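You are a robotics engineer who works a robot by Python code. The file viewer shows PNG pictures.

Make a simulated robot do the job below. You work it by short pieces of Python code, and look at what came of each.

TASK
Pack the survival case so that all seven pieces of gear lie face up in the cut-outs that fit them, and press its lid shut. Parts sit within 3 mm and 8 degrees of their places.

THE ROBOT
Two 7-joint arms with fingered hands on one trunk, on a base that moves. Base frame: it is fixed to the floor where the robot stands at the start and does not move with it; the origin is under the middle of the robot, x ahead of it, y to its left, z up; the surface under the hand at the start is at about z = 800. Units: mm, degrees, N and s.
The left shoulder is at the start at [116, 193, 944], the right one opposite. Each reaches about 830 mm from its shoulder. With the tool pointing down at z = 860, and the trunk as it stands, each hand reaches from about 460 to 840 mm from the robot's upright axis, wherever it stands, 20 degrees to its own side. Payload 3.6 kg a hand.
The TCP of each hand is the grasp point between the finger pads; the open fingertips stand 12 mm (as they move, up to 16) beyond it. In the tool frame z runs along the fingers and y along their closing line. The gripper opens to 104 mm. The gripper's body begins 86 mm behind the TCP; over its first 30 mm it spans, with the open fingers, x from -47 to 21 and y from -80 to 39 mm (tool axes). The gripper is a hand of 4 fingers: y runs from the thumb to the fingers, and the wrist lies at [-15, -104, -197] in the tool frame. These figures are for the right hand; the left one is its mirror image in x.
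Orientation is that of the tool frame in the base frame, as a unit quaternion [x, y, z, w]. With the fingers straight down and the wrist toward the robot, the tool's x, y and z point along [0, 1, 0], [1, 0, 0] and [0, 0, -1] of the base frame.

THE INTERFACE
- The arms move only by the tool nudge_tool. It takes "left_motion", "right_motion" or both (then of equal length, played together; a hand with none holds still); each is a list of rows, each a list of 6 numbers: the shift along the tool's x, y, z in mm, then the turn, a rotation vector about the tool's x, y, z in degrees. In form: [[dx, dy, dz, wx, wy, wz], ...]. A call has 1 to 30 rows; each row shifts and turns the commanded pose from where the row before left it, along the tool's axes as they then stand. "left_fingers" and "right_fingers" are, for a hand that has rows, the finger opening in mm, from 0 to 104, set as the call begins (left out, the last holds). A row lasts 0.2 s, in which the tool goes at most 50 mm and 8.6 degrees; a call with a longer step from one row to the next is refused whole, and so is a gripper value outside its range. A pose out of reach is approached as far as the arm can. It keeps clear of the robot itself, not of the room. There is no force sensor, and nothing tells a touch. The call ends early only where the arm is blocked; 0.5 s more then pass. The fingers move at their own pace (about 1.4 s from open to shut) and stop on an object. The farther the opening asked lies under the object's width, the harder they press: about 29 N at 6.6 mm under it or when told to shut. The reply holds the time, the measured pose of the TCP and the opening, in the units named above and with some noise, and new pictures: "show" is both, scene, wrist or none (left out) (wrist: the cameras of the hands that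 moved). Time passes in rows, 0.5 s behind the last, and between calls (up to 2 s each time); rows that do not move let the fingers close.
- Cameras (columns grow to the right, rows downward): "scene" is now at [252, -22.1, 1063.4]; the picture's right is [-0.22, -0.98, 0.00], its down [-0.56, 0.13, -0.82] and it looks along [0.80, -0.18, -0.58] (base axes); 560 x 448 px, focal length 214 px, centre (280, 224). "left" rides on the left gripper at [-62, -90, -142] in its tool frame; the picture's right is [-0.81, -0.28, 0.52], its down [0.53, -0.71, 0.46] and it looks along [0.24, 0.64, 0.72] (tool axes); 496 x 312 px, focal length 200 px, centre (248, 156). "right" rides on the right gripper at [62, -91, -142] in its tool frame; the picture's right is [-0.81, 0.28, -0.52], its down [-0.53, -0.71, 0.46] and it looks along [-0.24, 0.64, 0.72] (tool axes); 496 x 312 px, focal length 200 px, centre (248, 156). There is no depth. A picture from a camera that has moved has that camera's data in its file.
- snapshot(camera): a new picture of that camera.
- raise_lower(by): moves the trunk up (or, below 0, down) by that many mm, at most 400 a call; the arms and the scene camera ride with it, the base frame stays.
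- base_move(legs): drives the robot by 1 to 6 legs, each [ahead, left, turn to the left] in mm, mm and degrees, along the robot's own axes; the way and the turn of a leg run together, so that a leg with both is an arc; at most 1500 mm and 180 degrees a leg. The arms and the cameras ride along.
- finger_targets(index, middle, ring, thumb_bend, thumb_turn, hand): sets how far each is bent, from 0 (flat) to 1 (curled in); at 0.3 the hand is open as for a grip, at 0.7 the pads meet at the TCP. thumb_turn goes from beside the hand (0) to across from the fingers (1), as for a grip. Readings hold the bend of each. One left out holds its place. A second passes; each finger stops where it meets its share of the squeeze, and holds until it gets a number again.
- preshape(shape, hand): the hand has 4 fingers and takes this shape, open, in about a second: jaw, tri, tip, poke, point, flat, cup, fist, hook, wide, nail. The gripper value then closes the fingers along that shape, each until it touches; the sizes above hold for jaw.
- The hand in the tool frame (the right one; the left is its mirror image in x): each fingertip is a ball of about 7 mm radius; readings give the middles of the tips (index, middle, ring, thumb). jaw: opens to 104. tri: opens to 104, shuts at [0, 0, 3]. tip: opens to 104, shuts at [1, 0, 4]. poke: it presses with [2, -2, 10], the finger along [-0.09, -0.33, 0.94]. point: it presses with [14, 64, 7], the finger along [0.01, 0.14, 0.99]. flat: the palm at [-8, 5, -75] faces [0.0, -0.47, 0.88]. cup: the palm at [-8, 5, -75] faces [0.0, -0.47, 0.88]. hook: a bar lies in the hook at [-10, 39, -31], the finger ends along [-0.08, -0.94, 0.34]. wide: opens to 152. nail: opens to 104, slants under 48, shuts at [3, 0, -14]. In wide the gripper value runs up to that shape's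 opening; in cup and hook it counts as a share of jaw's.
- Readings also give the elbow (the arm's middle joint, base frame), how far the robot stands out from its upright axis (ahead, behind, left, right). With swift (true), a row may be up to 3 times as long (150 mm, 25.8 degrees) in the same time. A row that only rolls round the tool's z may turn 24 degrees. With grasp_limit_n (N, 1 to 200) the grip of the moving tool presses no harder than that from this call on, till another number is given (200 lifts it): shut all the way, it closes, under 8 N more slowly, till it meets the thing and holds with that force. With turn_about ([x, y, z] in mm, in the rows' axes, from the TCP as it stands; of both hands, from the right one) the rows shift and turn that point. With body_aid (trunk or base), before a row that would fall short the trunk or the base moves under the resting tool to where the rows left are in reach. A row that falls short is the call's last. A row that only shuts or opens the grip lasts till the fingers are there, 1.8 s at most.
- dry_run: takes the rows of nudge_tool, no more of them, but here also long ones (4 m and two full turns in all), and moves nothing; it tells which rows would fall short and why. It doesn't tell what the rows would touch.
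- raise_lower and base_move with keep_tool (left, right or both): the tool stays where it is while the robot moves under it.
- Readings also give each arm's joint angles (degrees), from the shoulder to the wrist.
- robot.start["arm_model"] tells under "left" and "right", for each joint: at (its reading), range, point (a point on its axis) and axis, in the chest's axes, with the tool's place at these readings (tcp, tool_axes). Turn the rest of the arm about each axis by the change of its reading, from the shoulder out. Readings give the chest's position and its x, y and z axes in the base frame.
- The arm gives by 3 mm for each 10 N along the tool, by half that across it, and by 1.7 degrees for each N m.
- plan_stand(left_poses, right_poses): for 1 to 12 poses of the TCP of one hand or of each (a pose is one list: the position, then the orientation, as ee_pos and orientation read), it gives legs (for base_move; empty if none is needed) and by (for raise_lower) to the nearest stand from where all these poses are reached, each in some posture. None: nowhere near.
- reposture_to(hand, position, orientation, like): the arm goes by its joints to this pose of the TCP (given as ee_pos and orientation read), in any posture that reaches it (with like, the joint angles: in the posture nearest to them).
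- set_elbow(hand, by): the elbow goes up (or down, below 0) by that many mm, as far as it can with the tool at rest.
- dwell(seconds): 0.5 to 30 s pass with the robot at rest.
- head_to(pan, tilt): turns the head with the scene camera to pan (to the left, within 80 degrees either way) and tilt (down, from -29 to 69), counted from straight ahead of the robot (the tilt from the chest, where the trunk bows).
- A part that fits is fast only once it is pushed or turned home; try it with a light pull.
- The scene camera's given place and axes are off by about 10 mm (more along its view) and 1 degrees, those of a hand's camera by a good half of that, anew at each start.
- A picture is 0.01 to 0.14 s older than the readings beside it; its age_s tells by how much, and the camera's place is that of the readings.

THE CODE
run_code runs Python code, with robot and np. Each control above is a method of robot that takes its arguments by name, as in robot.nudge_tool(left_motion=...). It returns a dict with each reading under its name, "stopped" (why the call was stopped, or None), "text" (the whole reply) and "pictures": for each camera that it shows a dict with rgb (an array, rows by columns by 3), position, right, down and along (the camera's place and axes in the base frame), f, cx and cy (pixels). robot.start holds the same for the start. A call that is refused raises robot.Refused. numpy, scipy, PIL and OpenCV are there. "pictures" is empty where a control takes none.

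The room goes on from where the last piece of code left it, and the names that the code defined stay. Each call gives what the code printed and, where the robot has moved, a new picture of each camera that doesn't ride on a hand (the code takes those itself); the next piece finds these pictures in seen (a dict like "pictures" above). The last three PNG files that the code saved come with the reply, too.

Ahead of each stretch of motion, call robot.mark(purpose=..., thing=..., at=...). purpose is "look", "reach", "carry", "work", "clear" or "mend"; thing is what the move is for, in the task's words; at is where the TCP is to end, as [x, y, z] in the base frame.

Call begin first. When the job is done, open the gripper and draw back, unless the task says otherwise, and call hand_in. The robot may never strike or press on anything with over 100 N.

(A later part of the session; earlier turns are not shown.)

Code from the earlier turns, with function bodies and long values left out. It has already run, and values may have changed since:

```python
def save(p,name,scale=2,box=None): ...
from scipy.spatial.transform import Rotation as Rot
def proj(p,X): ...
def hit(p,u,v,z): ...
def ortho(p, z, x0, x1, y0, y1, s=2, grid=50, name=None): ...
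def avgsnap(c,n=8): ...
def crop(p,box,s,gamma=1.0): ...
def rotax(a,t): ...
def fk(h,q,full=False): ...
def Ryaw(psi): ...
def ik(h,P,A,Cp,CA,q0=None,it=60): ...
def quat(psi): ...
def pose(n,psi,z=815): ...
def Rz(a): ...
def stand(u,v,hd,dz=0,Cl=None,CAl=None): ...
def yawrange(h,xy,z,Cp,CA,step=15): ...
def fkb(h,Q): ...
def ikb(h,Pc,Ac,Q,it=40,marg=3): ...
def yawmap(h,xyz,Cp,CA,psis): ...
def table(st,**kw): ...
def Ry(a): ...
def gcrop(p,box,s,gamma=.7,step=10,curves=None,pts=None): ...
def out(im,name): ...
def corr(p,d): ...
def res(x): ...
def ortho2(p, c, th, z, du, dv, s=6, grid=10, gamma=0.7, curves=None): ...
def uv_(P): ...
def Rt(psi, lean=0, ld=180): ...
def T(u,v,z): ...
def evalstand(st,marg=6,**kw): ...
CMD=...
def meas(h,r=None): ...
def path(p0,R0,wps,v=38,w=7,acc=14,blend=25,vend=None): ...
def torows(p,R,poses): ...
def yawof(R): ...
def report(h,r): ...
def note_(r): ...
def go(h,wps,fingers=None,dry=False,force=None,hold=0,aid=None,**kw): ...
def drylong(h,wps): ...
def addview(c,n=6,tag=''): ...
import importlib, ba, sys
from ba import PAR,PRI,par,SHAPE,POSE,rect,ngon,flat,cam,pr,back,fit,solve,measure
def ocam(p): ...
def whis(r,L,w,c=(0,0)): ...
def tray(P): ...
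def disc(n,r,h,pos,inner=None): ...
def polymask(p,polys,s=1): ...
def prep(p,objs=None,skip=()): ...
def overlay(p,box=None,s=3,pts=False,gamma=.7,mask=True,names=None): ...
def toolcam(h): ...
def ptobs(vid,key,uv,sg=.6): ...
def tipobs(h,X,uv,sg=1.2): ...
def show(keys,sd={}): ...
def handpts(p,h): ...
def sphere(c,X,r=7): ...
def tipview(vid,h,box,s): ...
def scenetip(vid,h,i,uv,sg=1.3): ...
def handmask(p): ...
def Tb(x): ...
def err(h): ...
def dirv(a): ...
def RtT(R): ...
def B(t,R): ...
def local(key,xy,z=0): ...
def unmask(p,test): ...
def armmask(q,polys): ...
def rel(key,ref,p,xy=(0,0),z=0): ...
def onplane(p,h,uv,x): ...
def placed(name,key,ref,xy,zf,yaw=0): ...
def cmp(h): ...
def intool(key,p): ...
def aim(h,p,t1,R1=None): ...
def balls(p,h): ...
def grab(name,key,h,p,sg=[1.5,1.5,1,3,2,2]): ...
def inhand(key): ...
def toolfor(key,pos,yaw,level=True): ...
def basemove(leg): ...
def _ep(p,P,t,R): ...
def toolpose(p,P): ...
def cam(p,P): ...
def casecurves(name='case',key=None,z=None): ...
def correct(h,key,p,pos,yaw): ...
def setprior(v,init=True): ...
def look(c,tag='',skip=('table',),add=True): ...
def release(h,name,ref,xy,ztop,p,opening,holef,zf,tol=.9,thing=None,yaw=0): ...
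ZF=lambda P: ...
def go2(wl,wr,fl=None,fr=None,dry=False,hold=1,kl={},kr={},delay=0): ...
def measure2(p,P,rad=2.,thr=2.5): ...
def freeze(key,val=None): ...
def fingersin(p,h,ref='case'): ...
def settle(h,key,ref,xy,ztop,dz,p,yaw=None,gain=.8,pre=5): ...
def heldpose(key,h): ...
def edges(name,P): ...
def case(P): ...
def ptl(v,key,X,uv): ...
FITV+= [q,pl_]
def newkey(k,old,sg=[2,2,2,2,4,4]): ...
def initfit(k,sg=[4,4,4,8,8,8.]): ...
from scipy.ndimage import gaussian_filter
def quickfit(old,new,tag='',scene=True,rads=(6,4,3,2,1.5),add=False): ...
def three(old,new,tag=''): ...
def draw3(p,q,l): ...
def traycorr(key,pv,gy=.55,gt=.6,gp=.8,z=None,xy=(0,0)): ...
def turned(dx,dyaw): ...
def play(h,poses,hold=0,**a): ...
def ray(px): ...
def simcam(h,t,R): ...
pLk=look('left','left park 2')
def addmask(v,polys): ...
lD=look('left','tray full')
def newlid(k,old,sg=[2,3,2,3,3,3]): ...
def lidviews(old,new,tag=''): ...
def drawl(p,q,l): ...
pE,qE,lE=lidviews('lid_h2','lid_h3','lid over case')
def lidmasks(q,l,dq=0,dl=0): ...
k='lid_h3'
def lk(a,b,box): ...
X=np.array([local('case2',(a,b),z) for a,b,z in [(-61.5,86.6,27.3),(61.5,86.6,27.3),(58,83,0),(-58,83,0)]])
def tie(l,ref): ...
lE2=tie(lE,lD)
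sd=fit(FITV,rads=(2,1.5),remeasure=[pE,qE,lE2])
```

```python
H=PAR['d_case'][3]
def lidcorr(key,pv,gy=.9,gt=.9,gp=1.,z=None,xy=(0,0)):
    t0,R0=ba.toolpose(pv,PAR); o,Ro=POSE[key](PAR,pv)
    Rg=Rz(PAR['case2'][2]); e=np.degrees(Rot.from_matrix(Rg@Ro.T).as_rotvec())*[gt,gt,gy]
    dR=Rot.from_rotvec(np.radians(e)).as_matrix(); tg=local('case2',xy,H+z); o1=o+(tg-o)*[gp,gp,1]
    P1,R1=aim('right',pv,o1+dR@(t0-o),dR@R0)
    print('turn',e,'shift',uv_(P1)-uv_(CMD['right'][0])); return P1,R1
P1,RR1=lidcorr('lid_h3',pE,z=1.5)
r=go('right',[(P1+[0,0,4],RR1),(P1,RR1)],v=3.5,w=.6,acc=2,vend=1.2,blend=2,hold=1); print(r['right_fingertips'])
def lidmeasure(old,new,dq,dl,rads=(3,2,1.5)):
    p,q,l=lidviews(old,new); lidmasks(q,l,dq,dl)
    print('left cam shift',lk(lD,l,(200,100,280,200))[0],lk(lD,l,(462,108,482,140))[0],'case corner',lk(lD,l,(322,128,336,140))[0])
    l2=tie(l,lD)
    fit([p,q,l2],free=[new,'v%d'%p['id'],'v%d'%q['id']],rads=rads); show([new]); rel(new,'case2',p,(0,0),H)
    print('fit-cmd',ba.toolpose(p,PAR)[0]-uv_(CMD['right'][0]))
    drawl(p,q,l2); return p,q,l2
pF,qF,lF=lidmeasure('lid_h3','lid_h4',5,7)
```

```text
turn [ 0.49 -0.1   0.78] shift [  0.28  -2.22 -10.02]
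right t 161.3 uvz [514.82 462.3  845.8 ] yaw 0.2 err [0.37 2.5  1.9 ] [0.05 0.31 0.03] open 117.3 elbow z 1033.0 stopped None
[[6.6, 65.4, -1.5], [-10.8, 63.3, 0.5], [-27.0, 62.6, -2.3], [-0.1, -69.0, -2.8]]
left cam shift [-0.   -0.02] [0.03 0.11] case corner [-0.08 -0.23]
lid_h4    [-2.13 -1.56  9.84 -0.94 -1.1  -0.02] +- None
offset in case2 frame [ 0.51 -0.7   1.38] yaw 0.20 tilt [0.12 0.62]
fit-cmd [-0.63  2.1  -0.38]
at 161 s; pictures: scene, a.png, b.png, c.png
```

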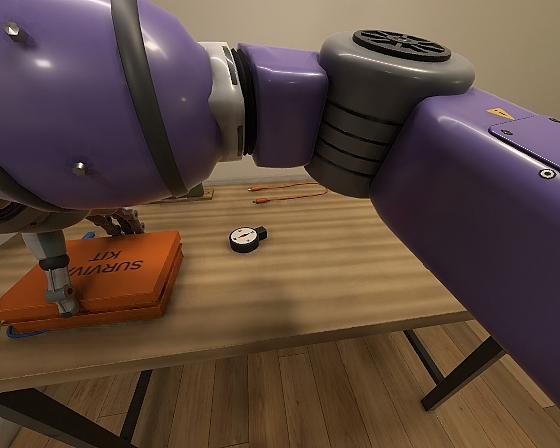

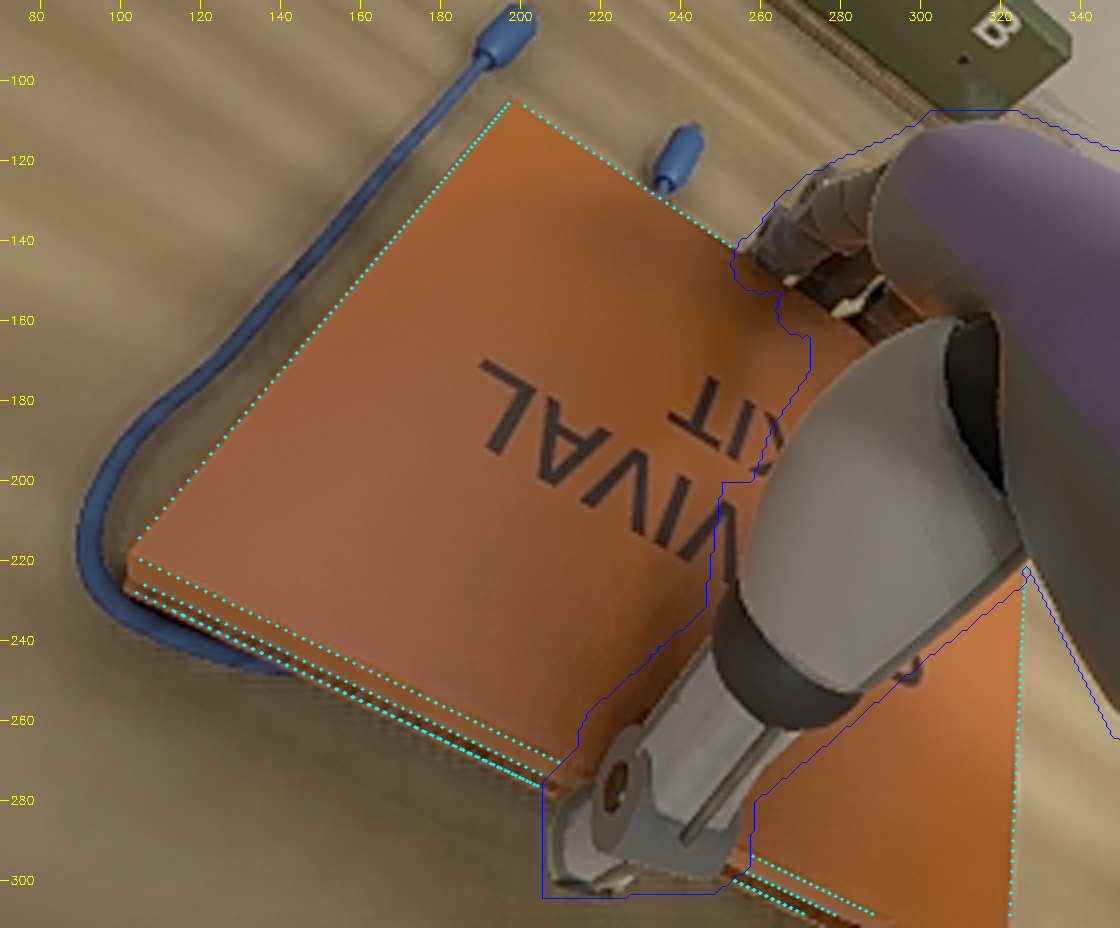

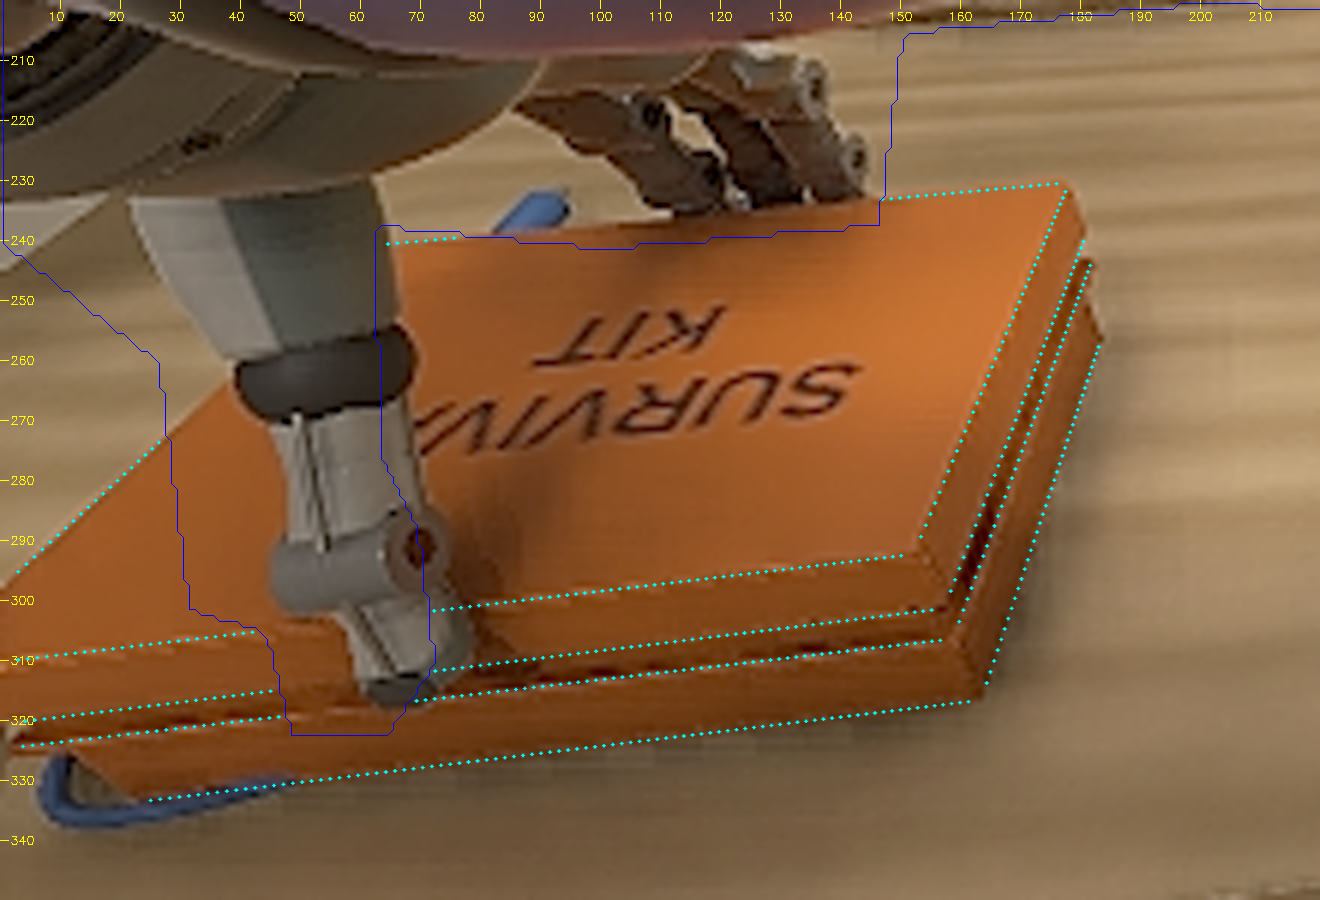

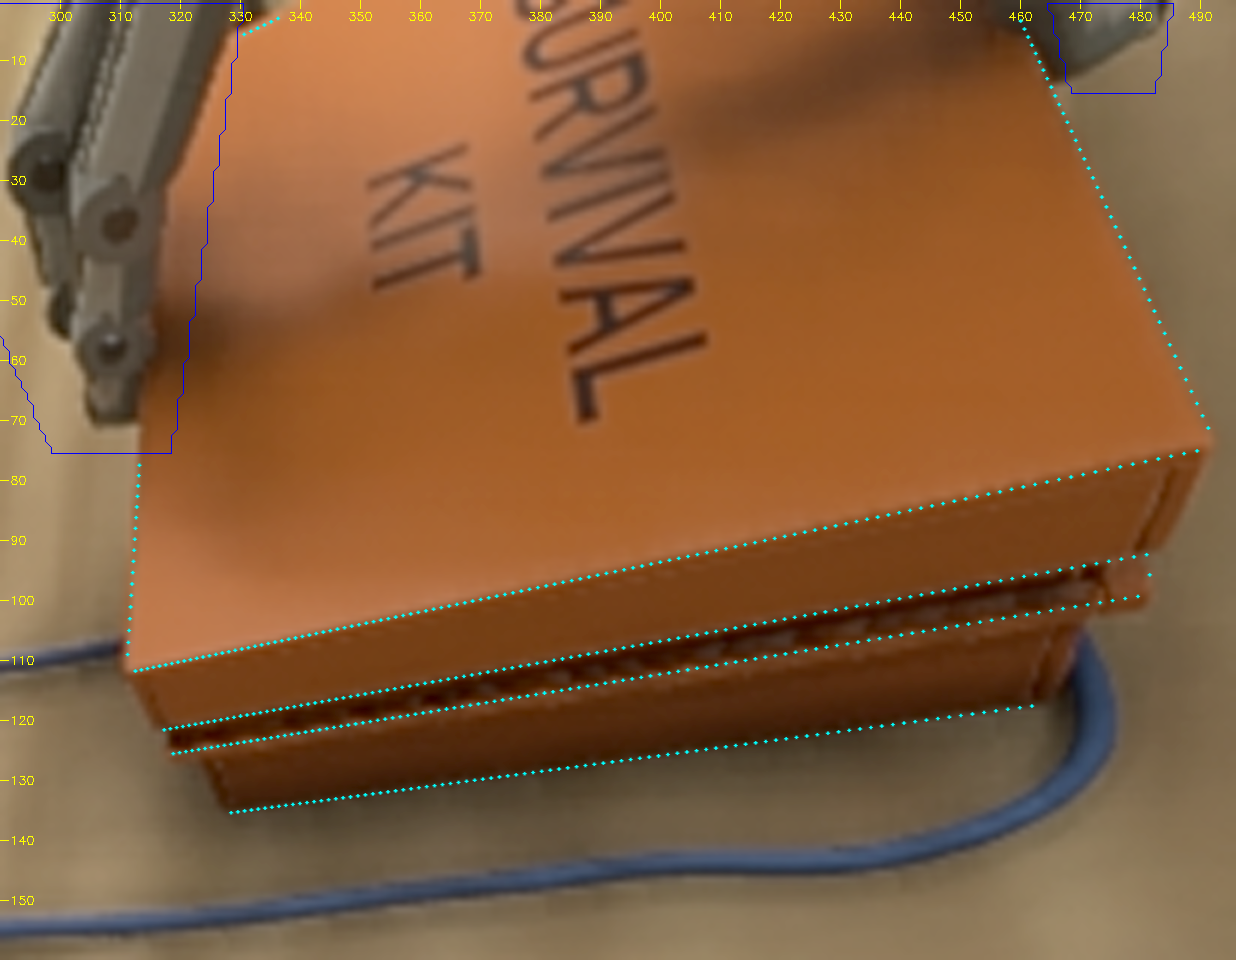

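```python
P1,RR1=lidcorr('lid_h4',pF,z=-3.0,gy=.7,gt=.8,gp=.9)
c0,R0=CMD['right']; d=P1-c0
mid=lambda f:Rot.from_rotvec(Rot.from_matrix(RR1@R0.T).as_rotvec()*f).as_matrix()@R0
poses=[(c0+d*[.7,.7,.06],mid(.6)),(c0+d*[1,1,.2],RR1),(c0+d*[1,1,.45],RR1),(c0+d*[1,1,.75],RR1),(P1,RR1)]
r=play('right',poses,hold=0); print(r['right_fingertips'])
def lidmasks(q,l,dq=0,dl=0):
    s=np.array([dq*1.7,dq])
    q['mask']=polymask(q,[[(0,0),(560,0),(560,448),(380,210),(200,215),(152,215)]+[tuple(np.array(x)+s) for x in [(143,232),(100,236),(62,232),(63,270),(69,282),(72,305),(64,317),(48,317),(44,300),(31,296),(26,255)]]+[(0,240)]]).astype(bool)
    addmask(l,[[(285,0),(330+dl*.7,0),(320+dl*.5,30+dl),(315+dl*.5,68+dl),(298,68+dl),(285,45)],[(463-dl*1.5,0),(490,0),(482,8+dl),(468-dl*.6,8+dl)]])
pG,qG,lG=lidmeasure('lid_h4','lid_h5',7,10)
```

```text
turn [ 0.49 -0.1  -0.14] shift [-0.46  0.54 -4.36]
right t 162.7 uvz [513.15 462.73 841.1 ] yaw 0.2 err [-0.84  2.39  1.55] [0.14 0.24 0.17] open 117.3 elbow z 1032.4 stopped None
[[6.6, 65.4, -1.5], [-10.8, 63.3, 0.5], [-28.6, 63.1, -0.9], [-0.1, -69.0, -2.8]]
left cam shift [-0.   -0.01] [-0.06  0.2 ] case corner [-0.05 -0.12]
lid_h5    [-1.81 -1.75  9.84 -0.87  0.01  0.05] +- None
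offset in case2 frame [-0.12  0.34 -2.36] yaw 0.37 tilt [-0.06 -0.9 ]
fit-cmd [-0.64  2.21  0.26]
at 163 s; pictures: scene, a.png, b.png, c.png
```

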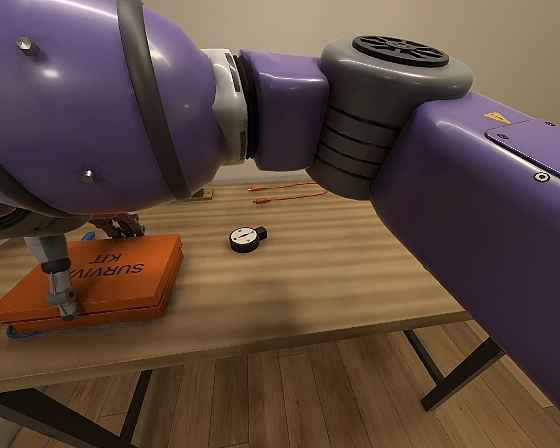

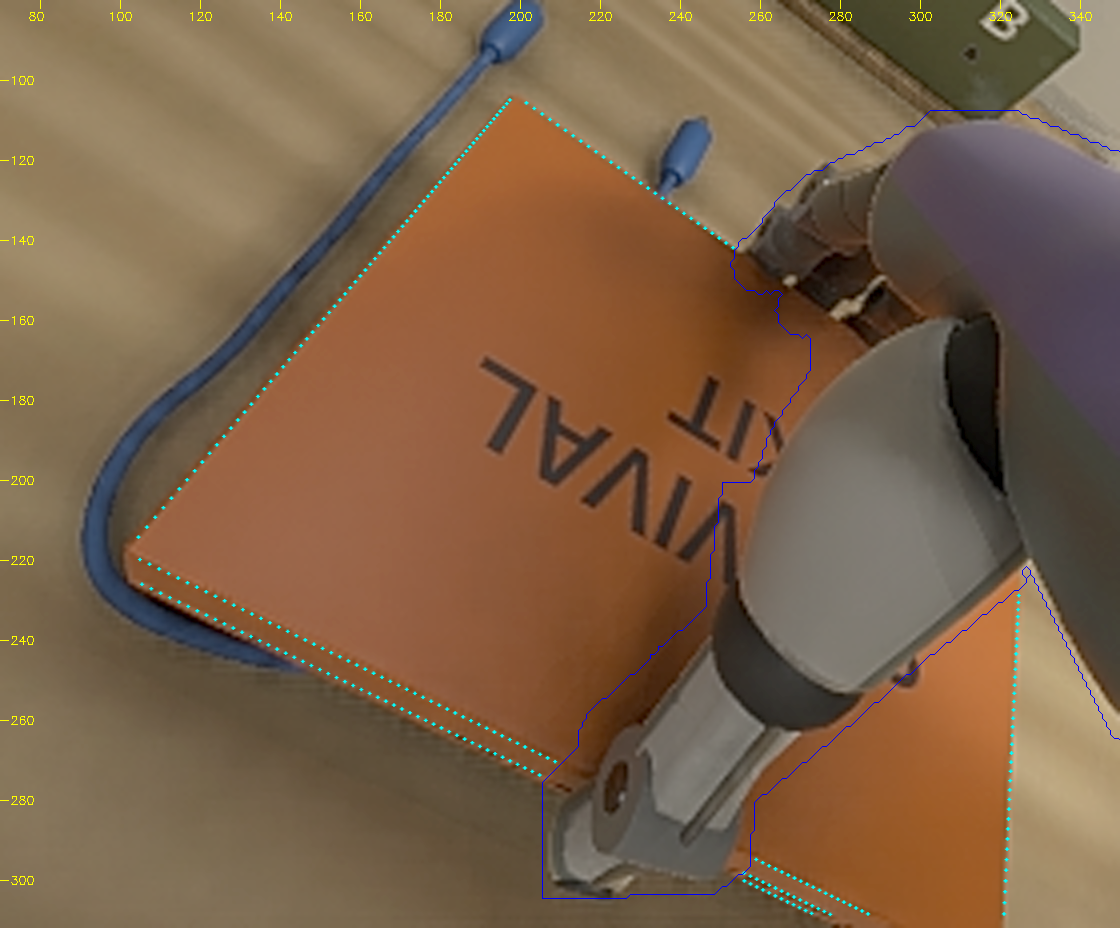

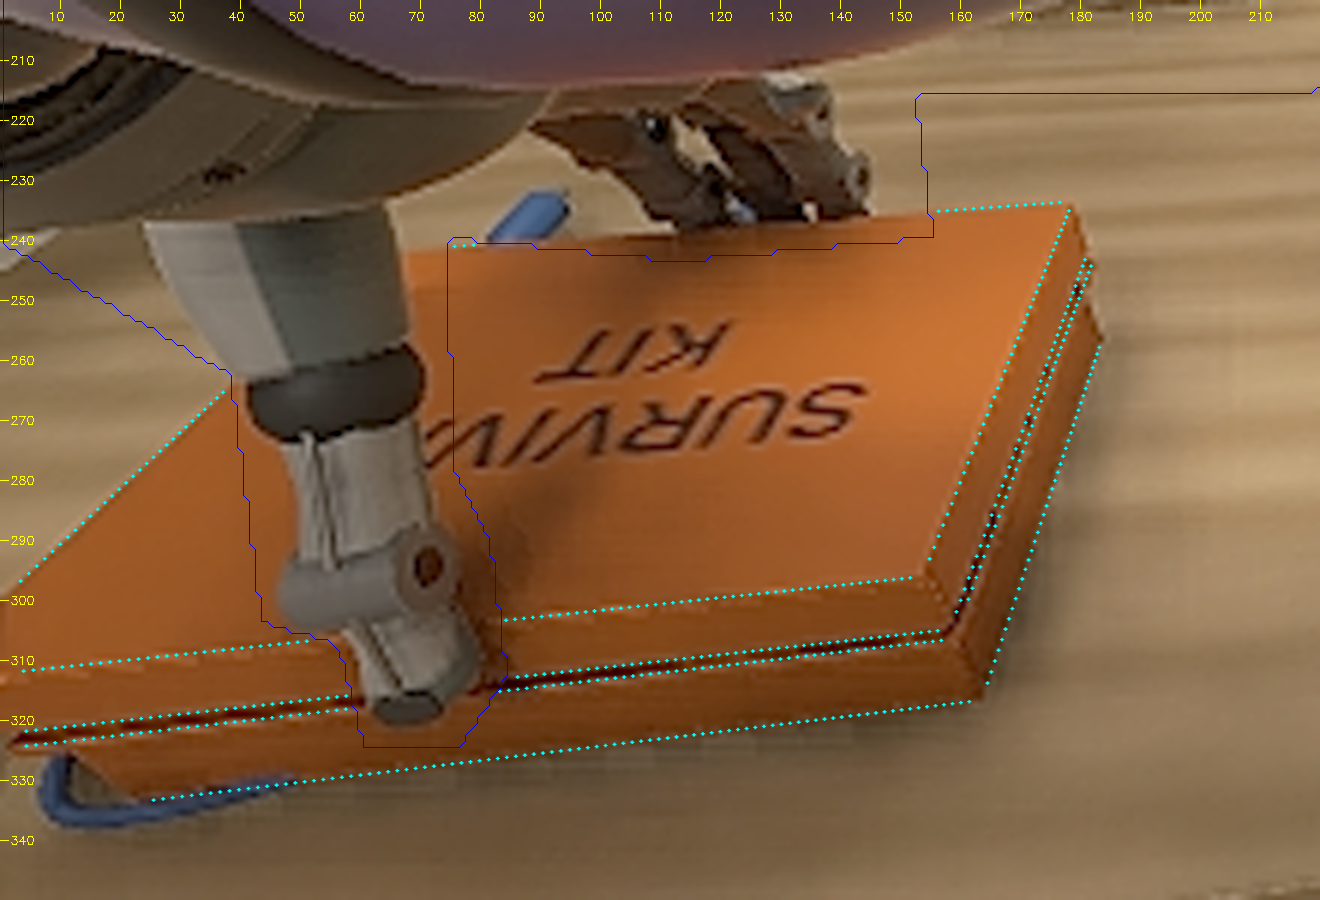

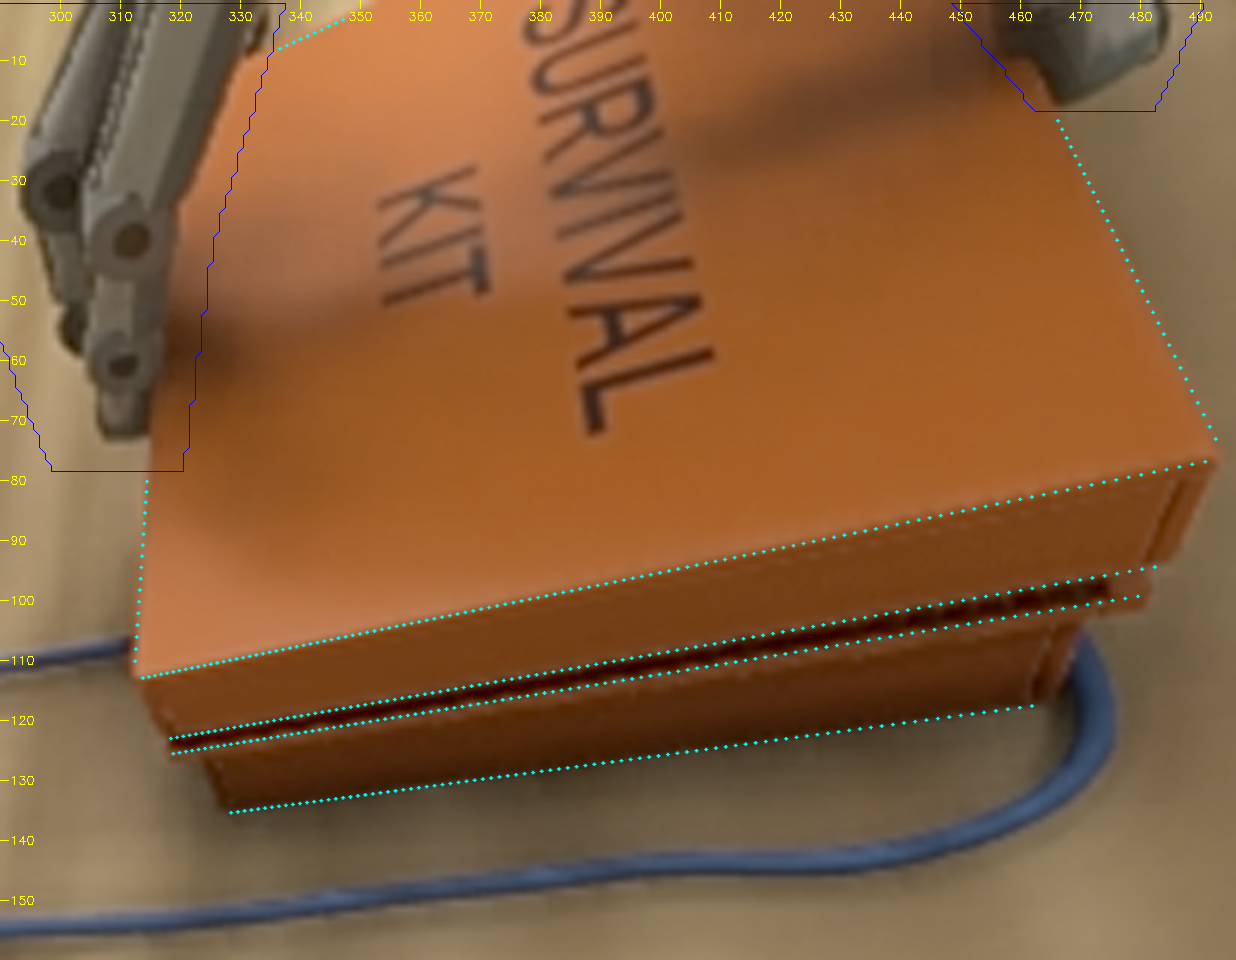

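```python
c0,R0=CMD['right']
poses=[turned([.05,-.05,0],-.2),turned([.12,-.15,-.3],-.4),turned([.15,-.2,-.8],-.45),turned([.15,-.2,-1.3],-.45)]
r=play('right',poses,hold=0); print(r['right_fingertips'])
pH,qH,lH=lidmeasure('lid_h5','lid_h6',8,11,rads=(2.5,2,1.5))
```

```text
right t 163.8 uvz [513.55 463.1  839.4 ] yaw -0.3 err [-0.59  2.96  1.15] [-0.02  0.28  0.12] open 117.3 elbow z 1026.4 stopped None
[[6.6, 65.4, -1.5], [-10.8, 63.3, 0.5], [-28.6, 63.1, -0.9], [-0.1, -69.0, -2.8]]
left cam shift [-0.01 -0.02] [-0.02  0.08] case corner [-0.11 -0.15]
lid_h6    [-1.85 -1.74  9.9  -1.01 -0.13  0.11] +- None
offset in case2 frame [-0.19  0.17 -3.52] yaw -0.39 tilt [ 0.08 -0.71]
fit-cmd [-0.84  2.27  0.45]
at 164 s; pictures: scene, a.png, b.png, c.png
```

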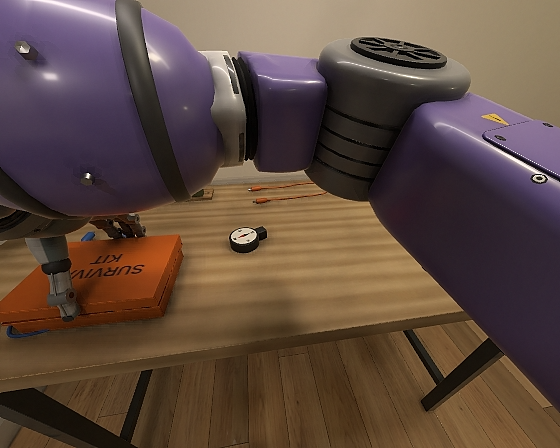

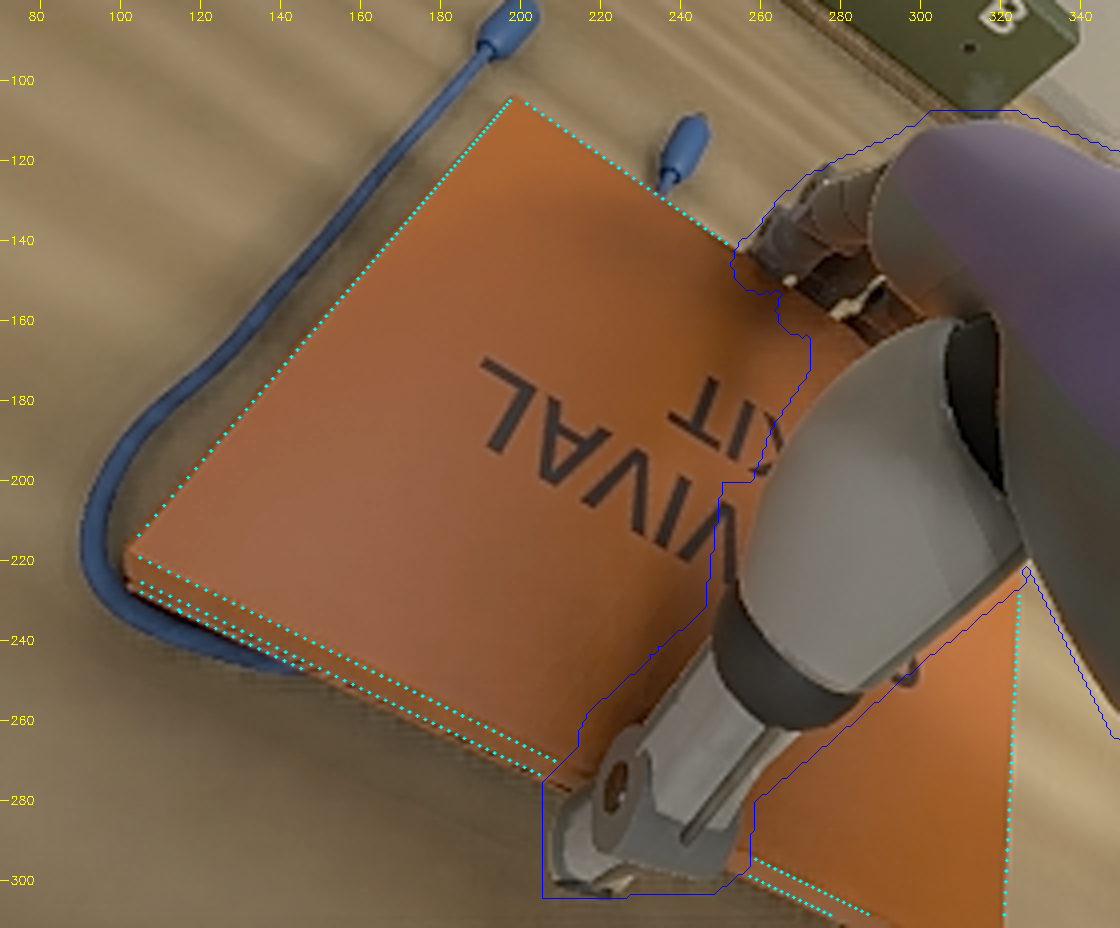

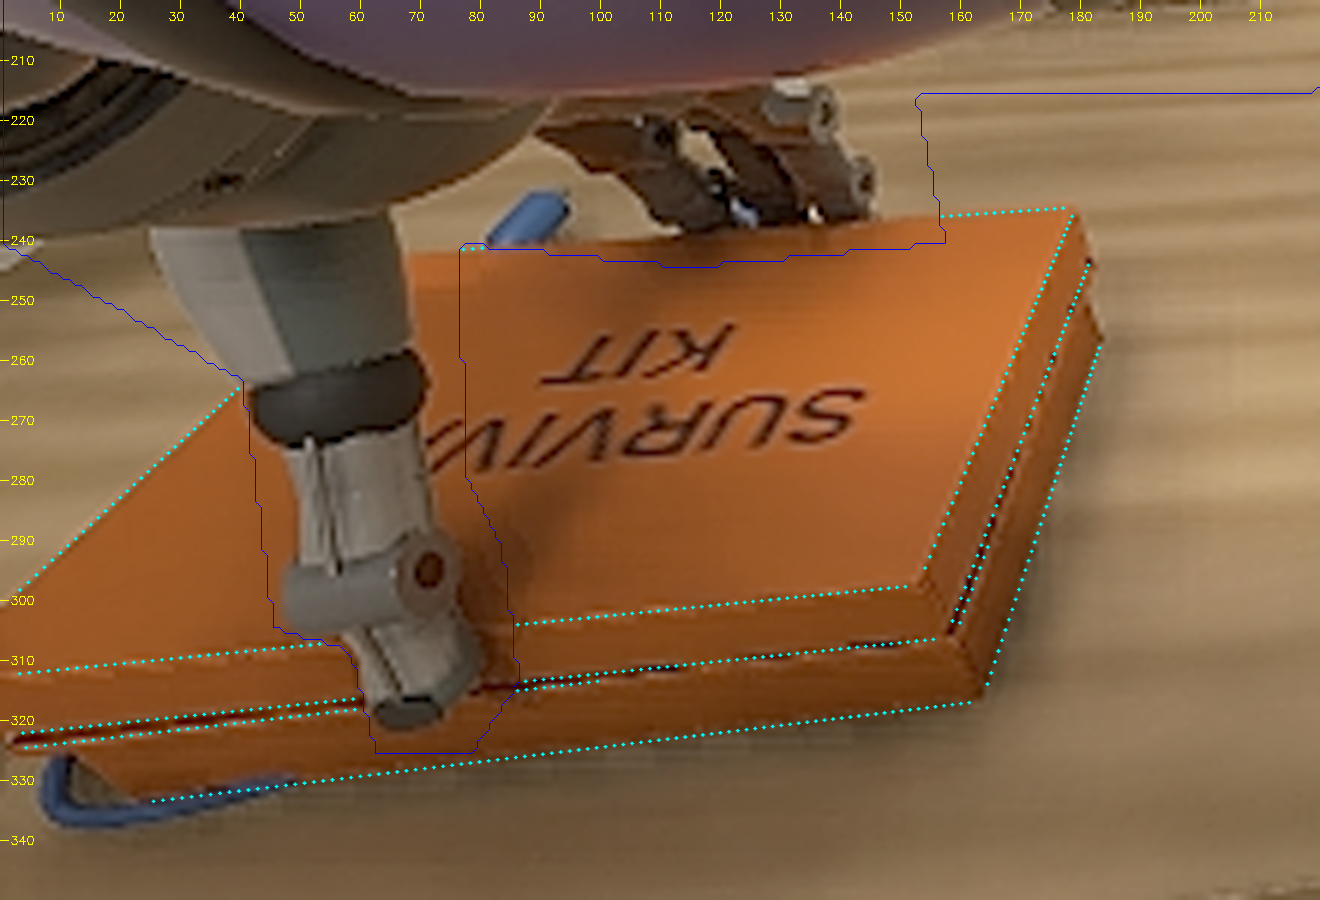

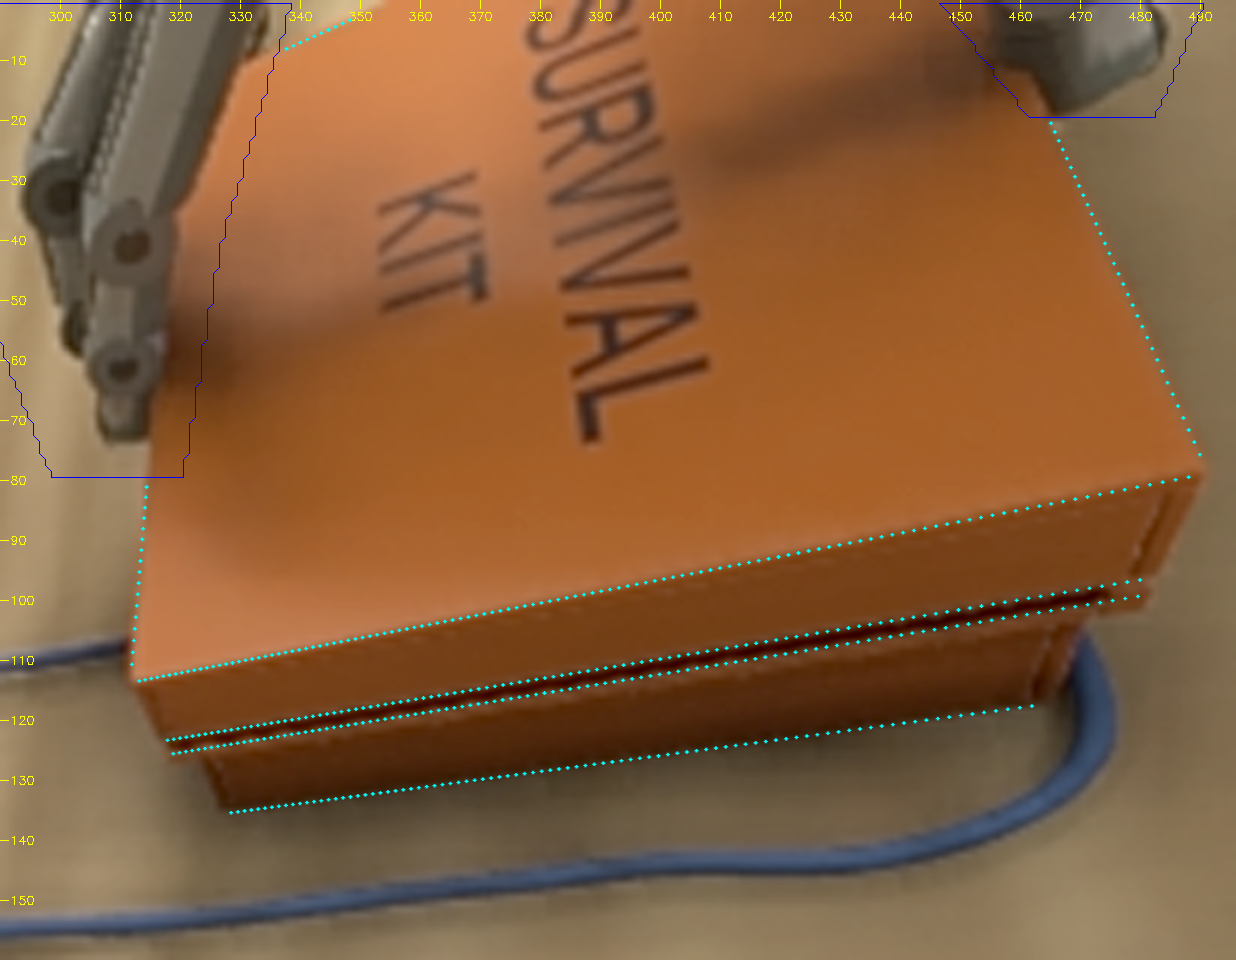

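```python
P1,RR1=lidcorr('lid_h6',pH,z=-7.5,gy=.6,gt=.8,gp=.8)
c0,R0=CMD['right']; d=P1-c0
poses=[(c0+d*[.7,.7,.15],mid(.6)),(c0+d*[1,1,.4],RR1),(c0+d*[1,1,.7],RR1),(P1,RR1)]
r=play('right',poses,hold=0); print(r['right_fingertips'])
pI,qI,lI=lidmeasure('lid_h6','lid_h7',9,13,rads=(2.5,2,1.5))
```

```text
turn [-0.57 -0.05  0.23] shift [ 0.13 -0.03 -3.99]
right t 165.0 uvz [514.68 461.82 837.8 ] yaw -0.2 err [0.41 1.71 3.54] [ 0.02  0.05 -0.03] open 117.2 elbow z 1030.5 stopped None
[[6.6, 65.4, -1.5], [-11.4, 64.6, 2.0], [-26.3, 63.2, -0.4], [-0.1, -70.4, -3.1]]
left cam shift [0.02 0.03] [-0.62  0.28] case corner [-0.3   0.14]
lid_h7    [-1.87 -1.57  9.53 -0.95 -0.44 -0.08] +- None
offset in case2 frame [ 0.26 -0.22 -4.78] yaw -0.13 tilt [-0.2  -0.02]
fit-cmd [-0.72  2.    2.81]
at 165 s; pictures: scene, a.png, b.png, c.png
```

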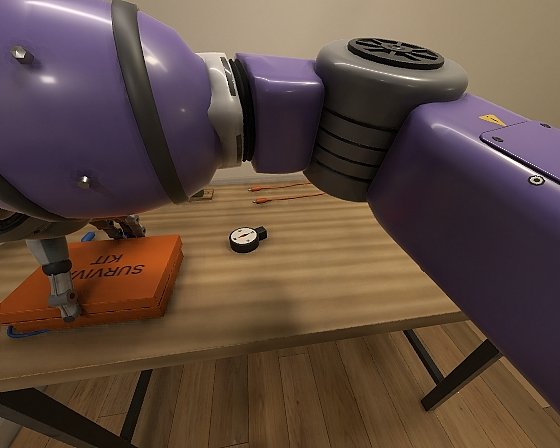

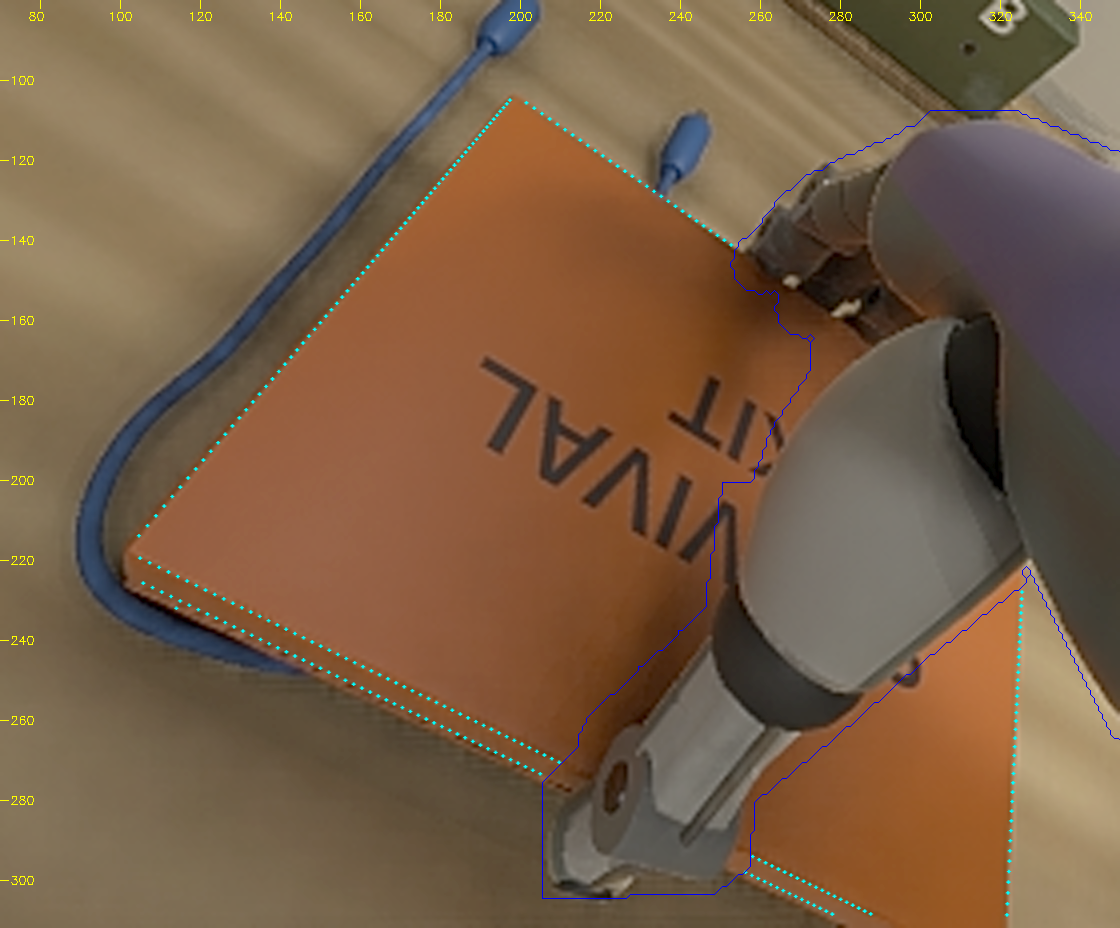

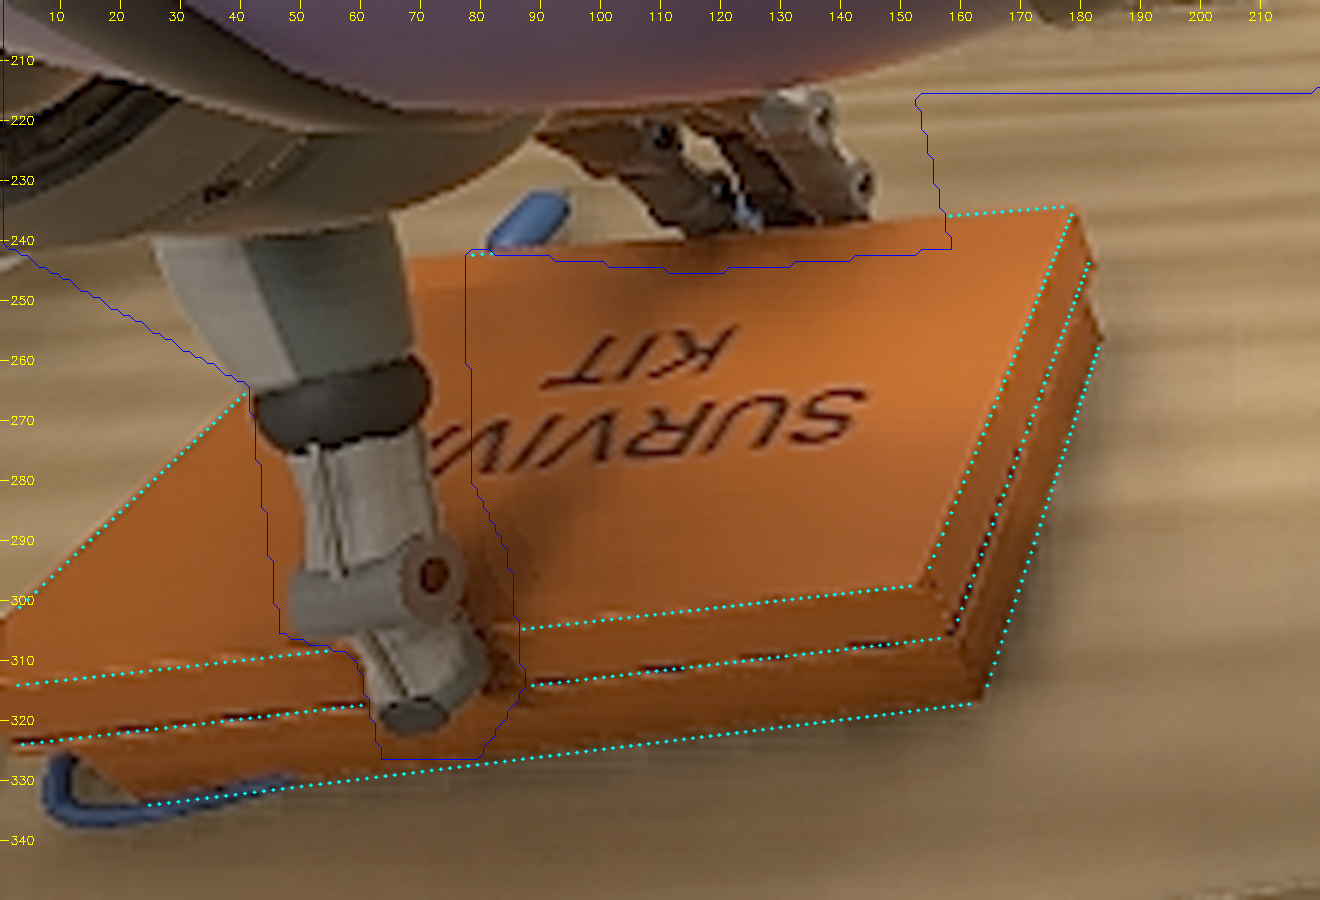

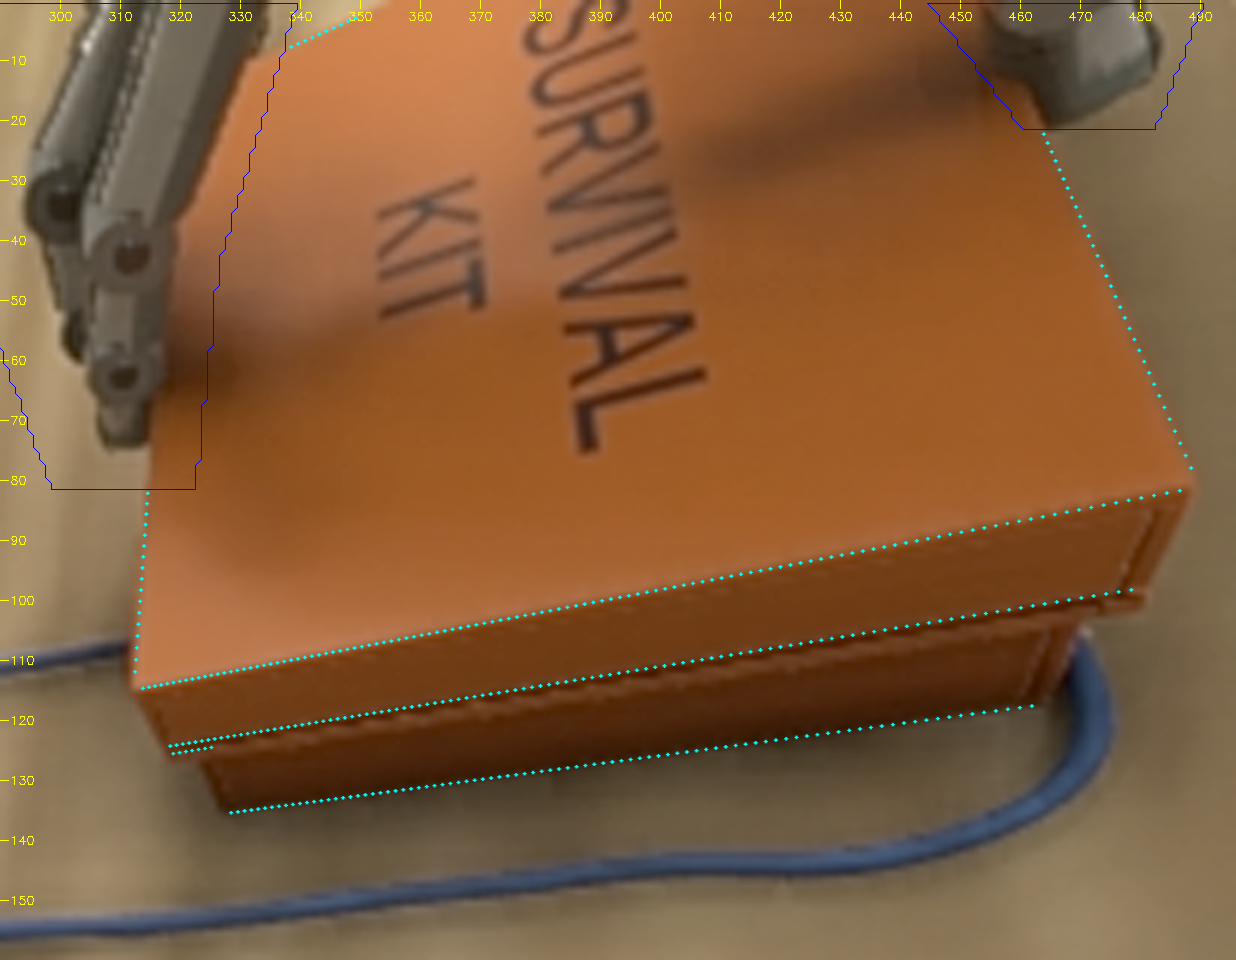

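```python
c0,R0=CMD['right']; cpress0=c0.copy()
robot.mark(purpose='work',thing='lid',at=list(c0-[0,0,4]))
poses=[turned([0,0,-z],0) for z in (1.5,3.5,5.5,7.0)]
r=play('right',poses,hold=1,grasp_limit_n=25); print(r['right_fingertips'])
pJ,qJ,lJ=lidmeasure('lid_h7','lid_h8',10,16,rads=(2.5,2,1.5))
out(np.vstack([gcrop(v,(305,85,496,145),7,.6,10) for v in (lI,lJ)]),'a.png')
```

```text
right t 166.2 uvz [514.16 462.9  838.  ] yaw -0.4 err [-0.11  2.79 10.74] [ 0.06 -0.2  -0.19] open 117.2 elbow z 1033.0 stopped None
[[6.1, 64.0, -1.0], [-10.5, 63.6, 2.1], [-26.3, 63.2, -0.4], [1.1, -69.8, -3.1]]
left cam shift [0.04 0.09] [-1.28  0.64] case corner [-0.79  0.33]
lid_h8    [-2.01 -1.93  8.39 -0.77 -0.06  0.75] +- None
offset in case2 frame [  1.64  -2.44 -11.9 ] yaw -0.02 tilt [ 0.83 -0.64]
fit-cmd [ 1.02 -0.13  1.55]
at 166 s; pictures: scene, b.png, c.png, a.png
```

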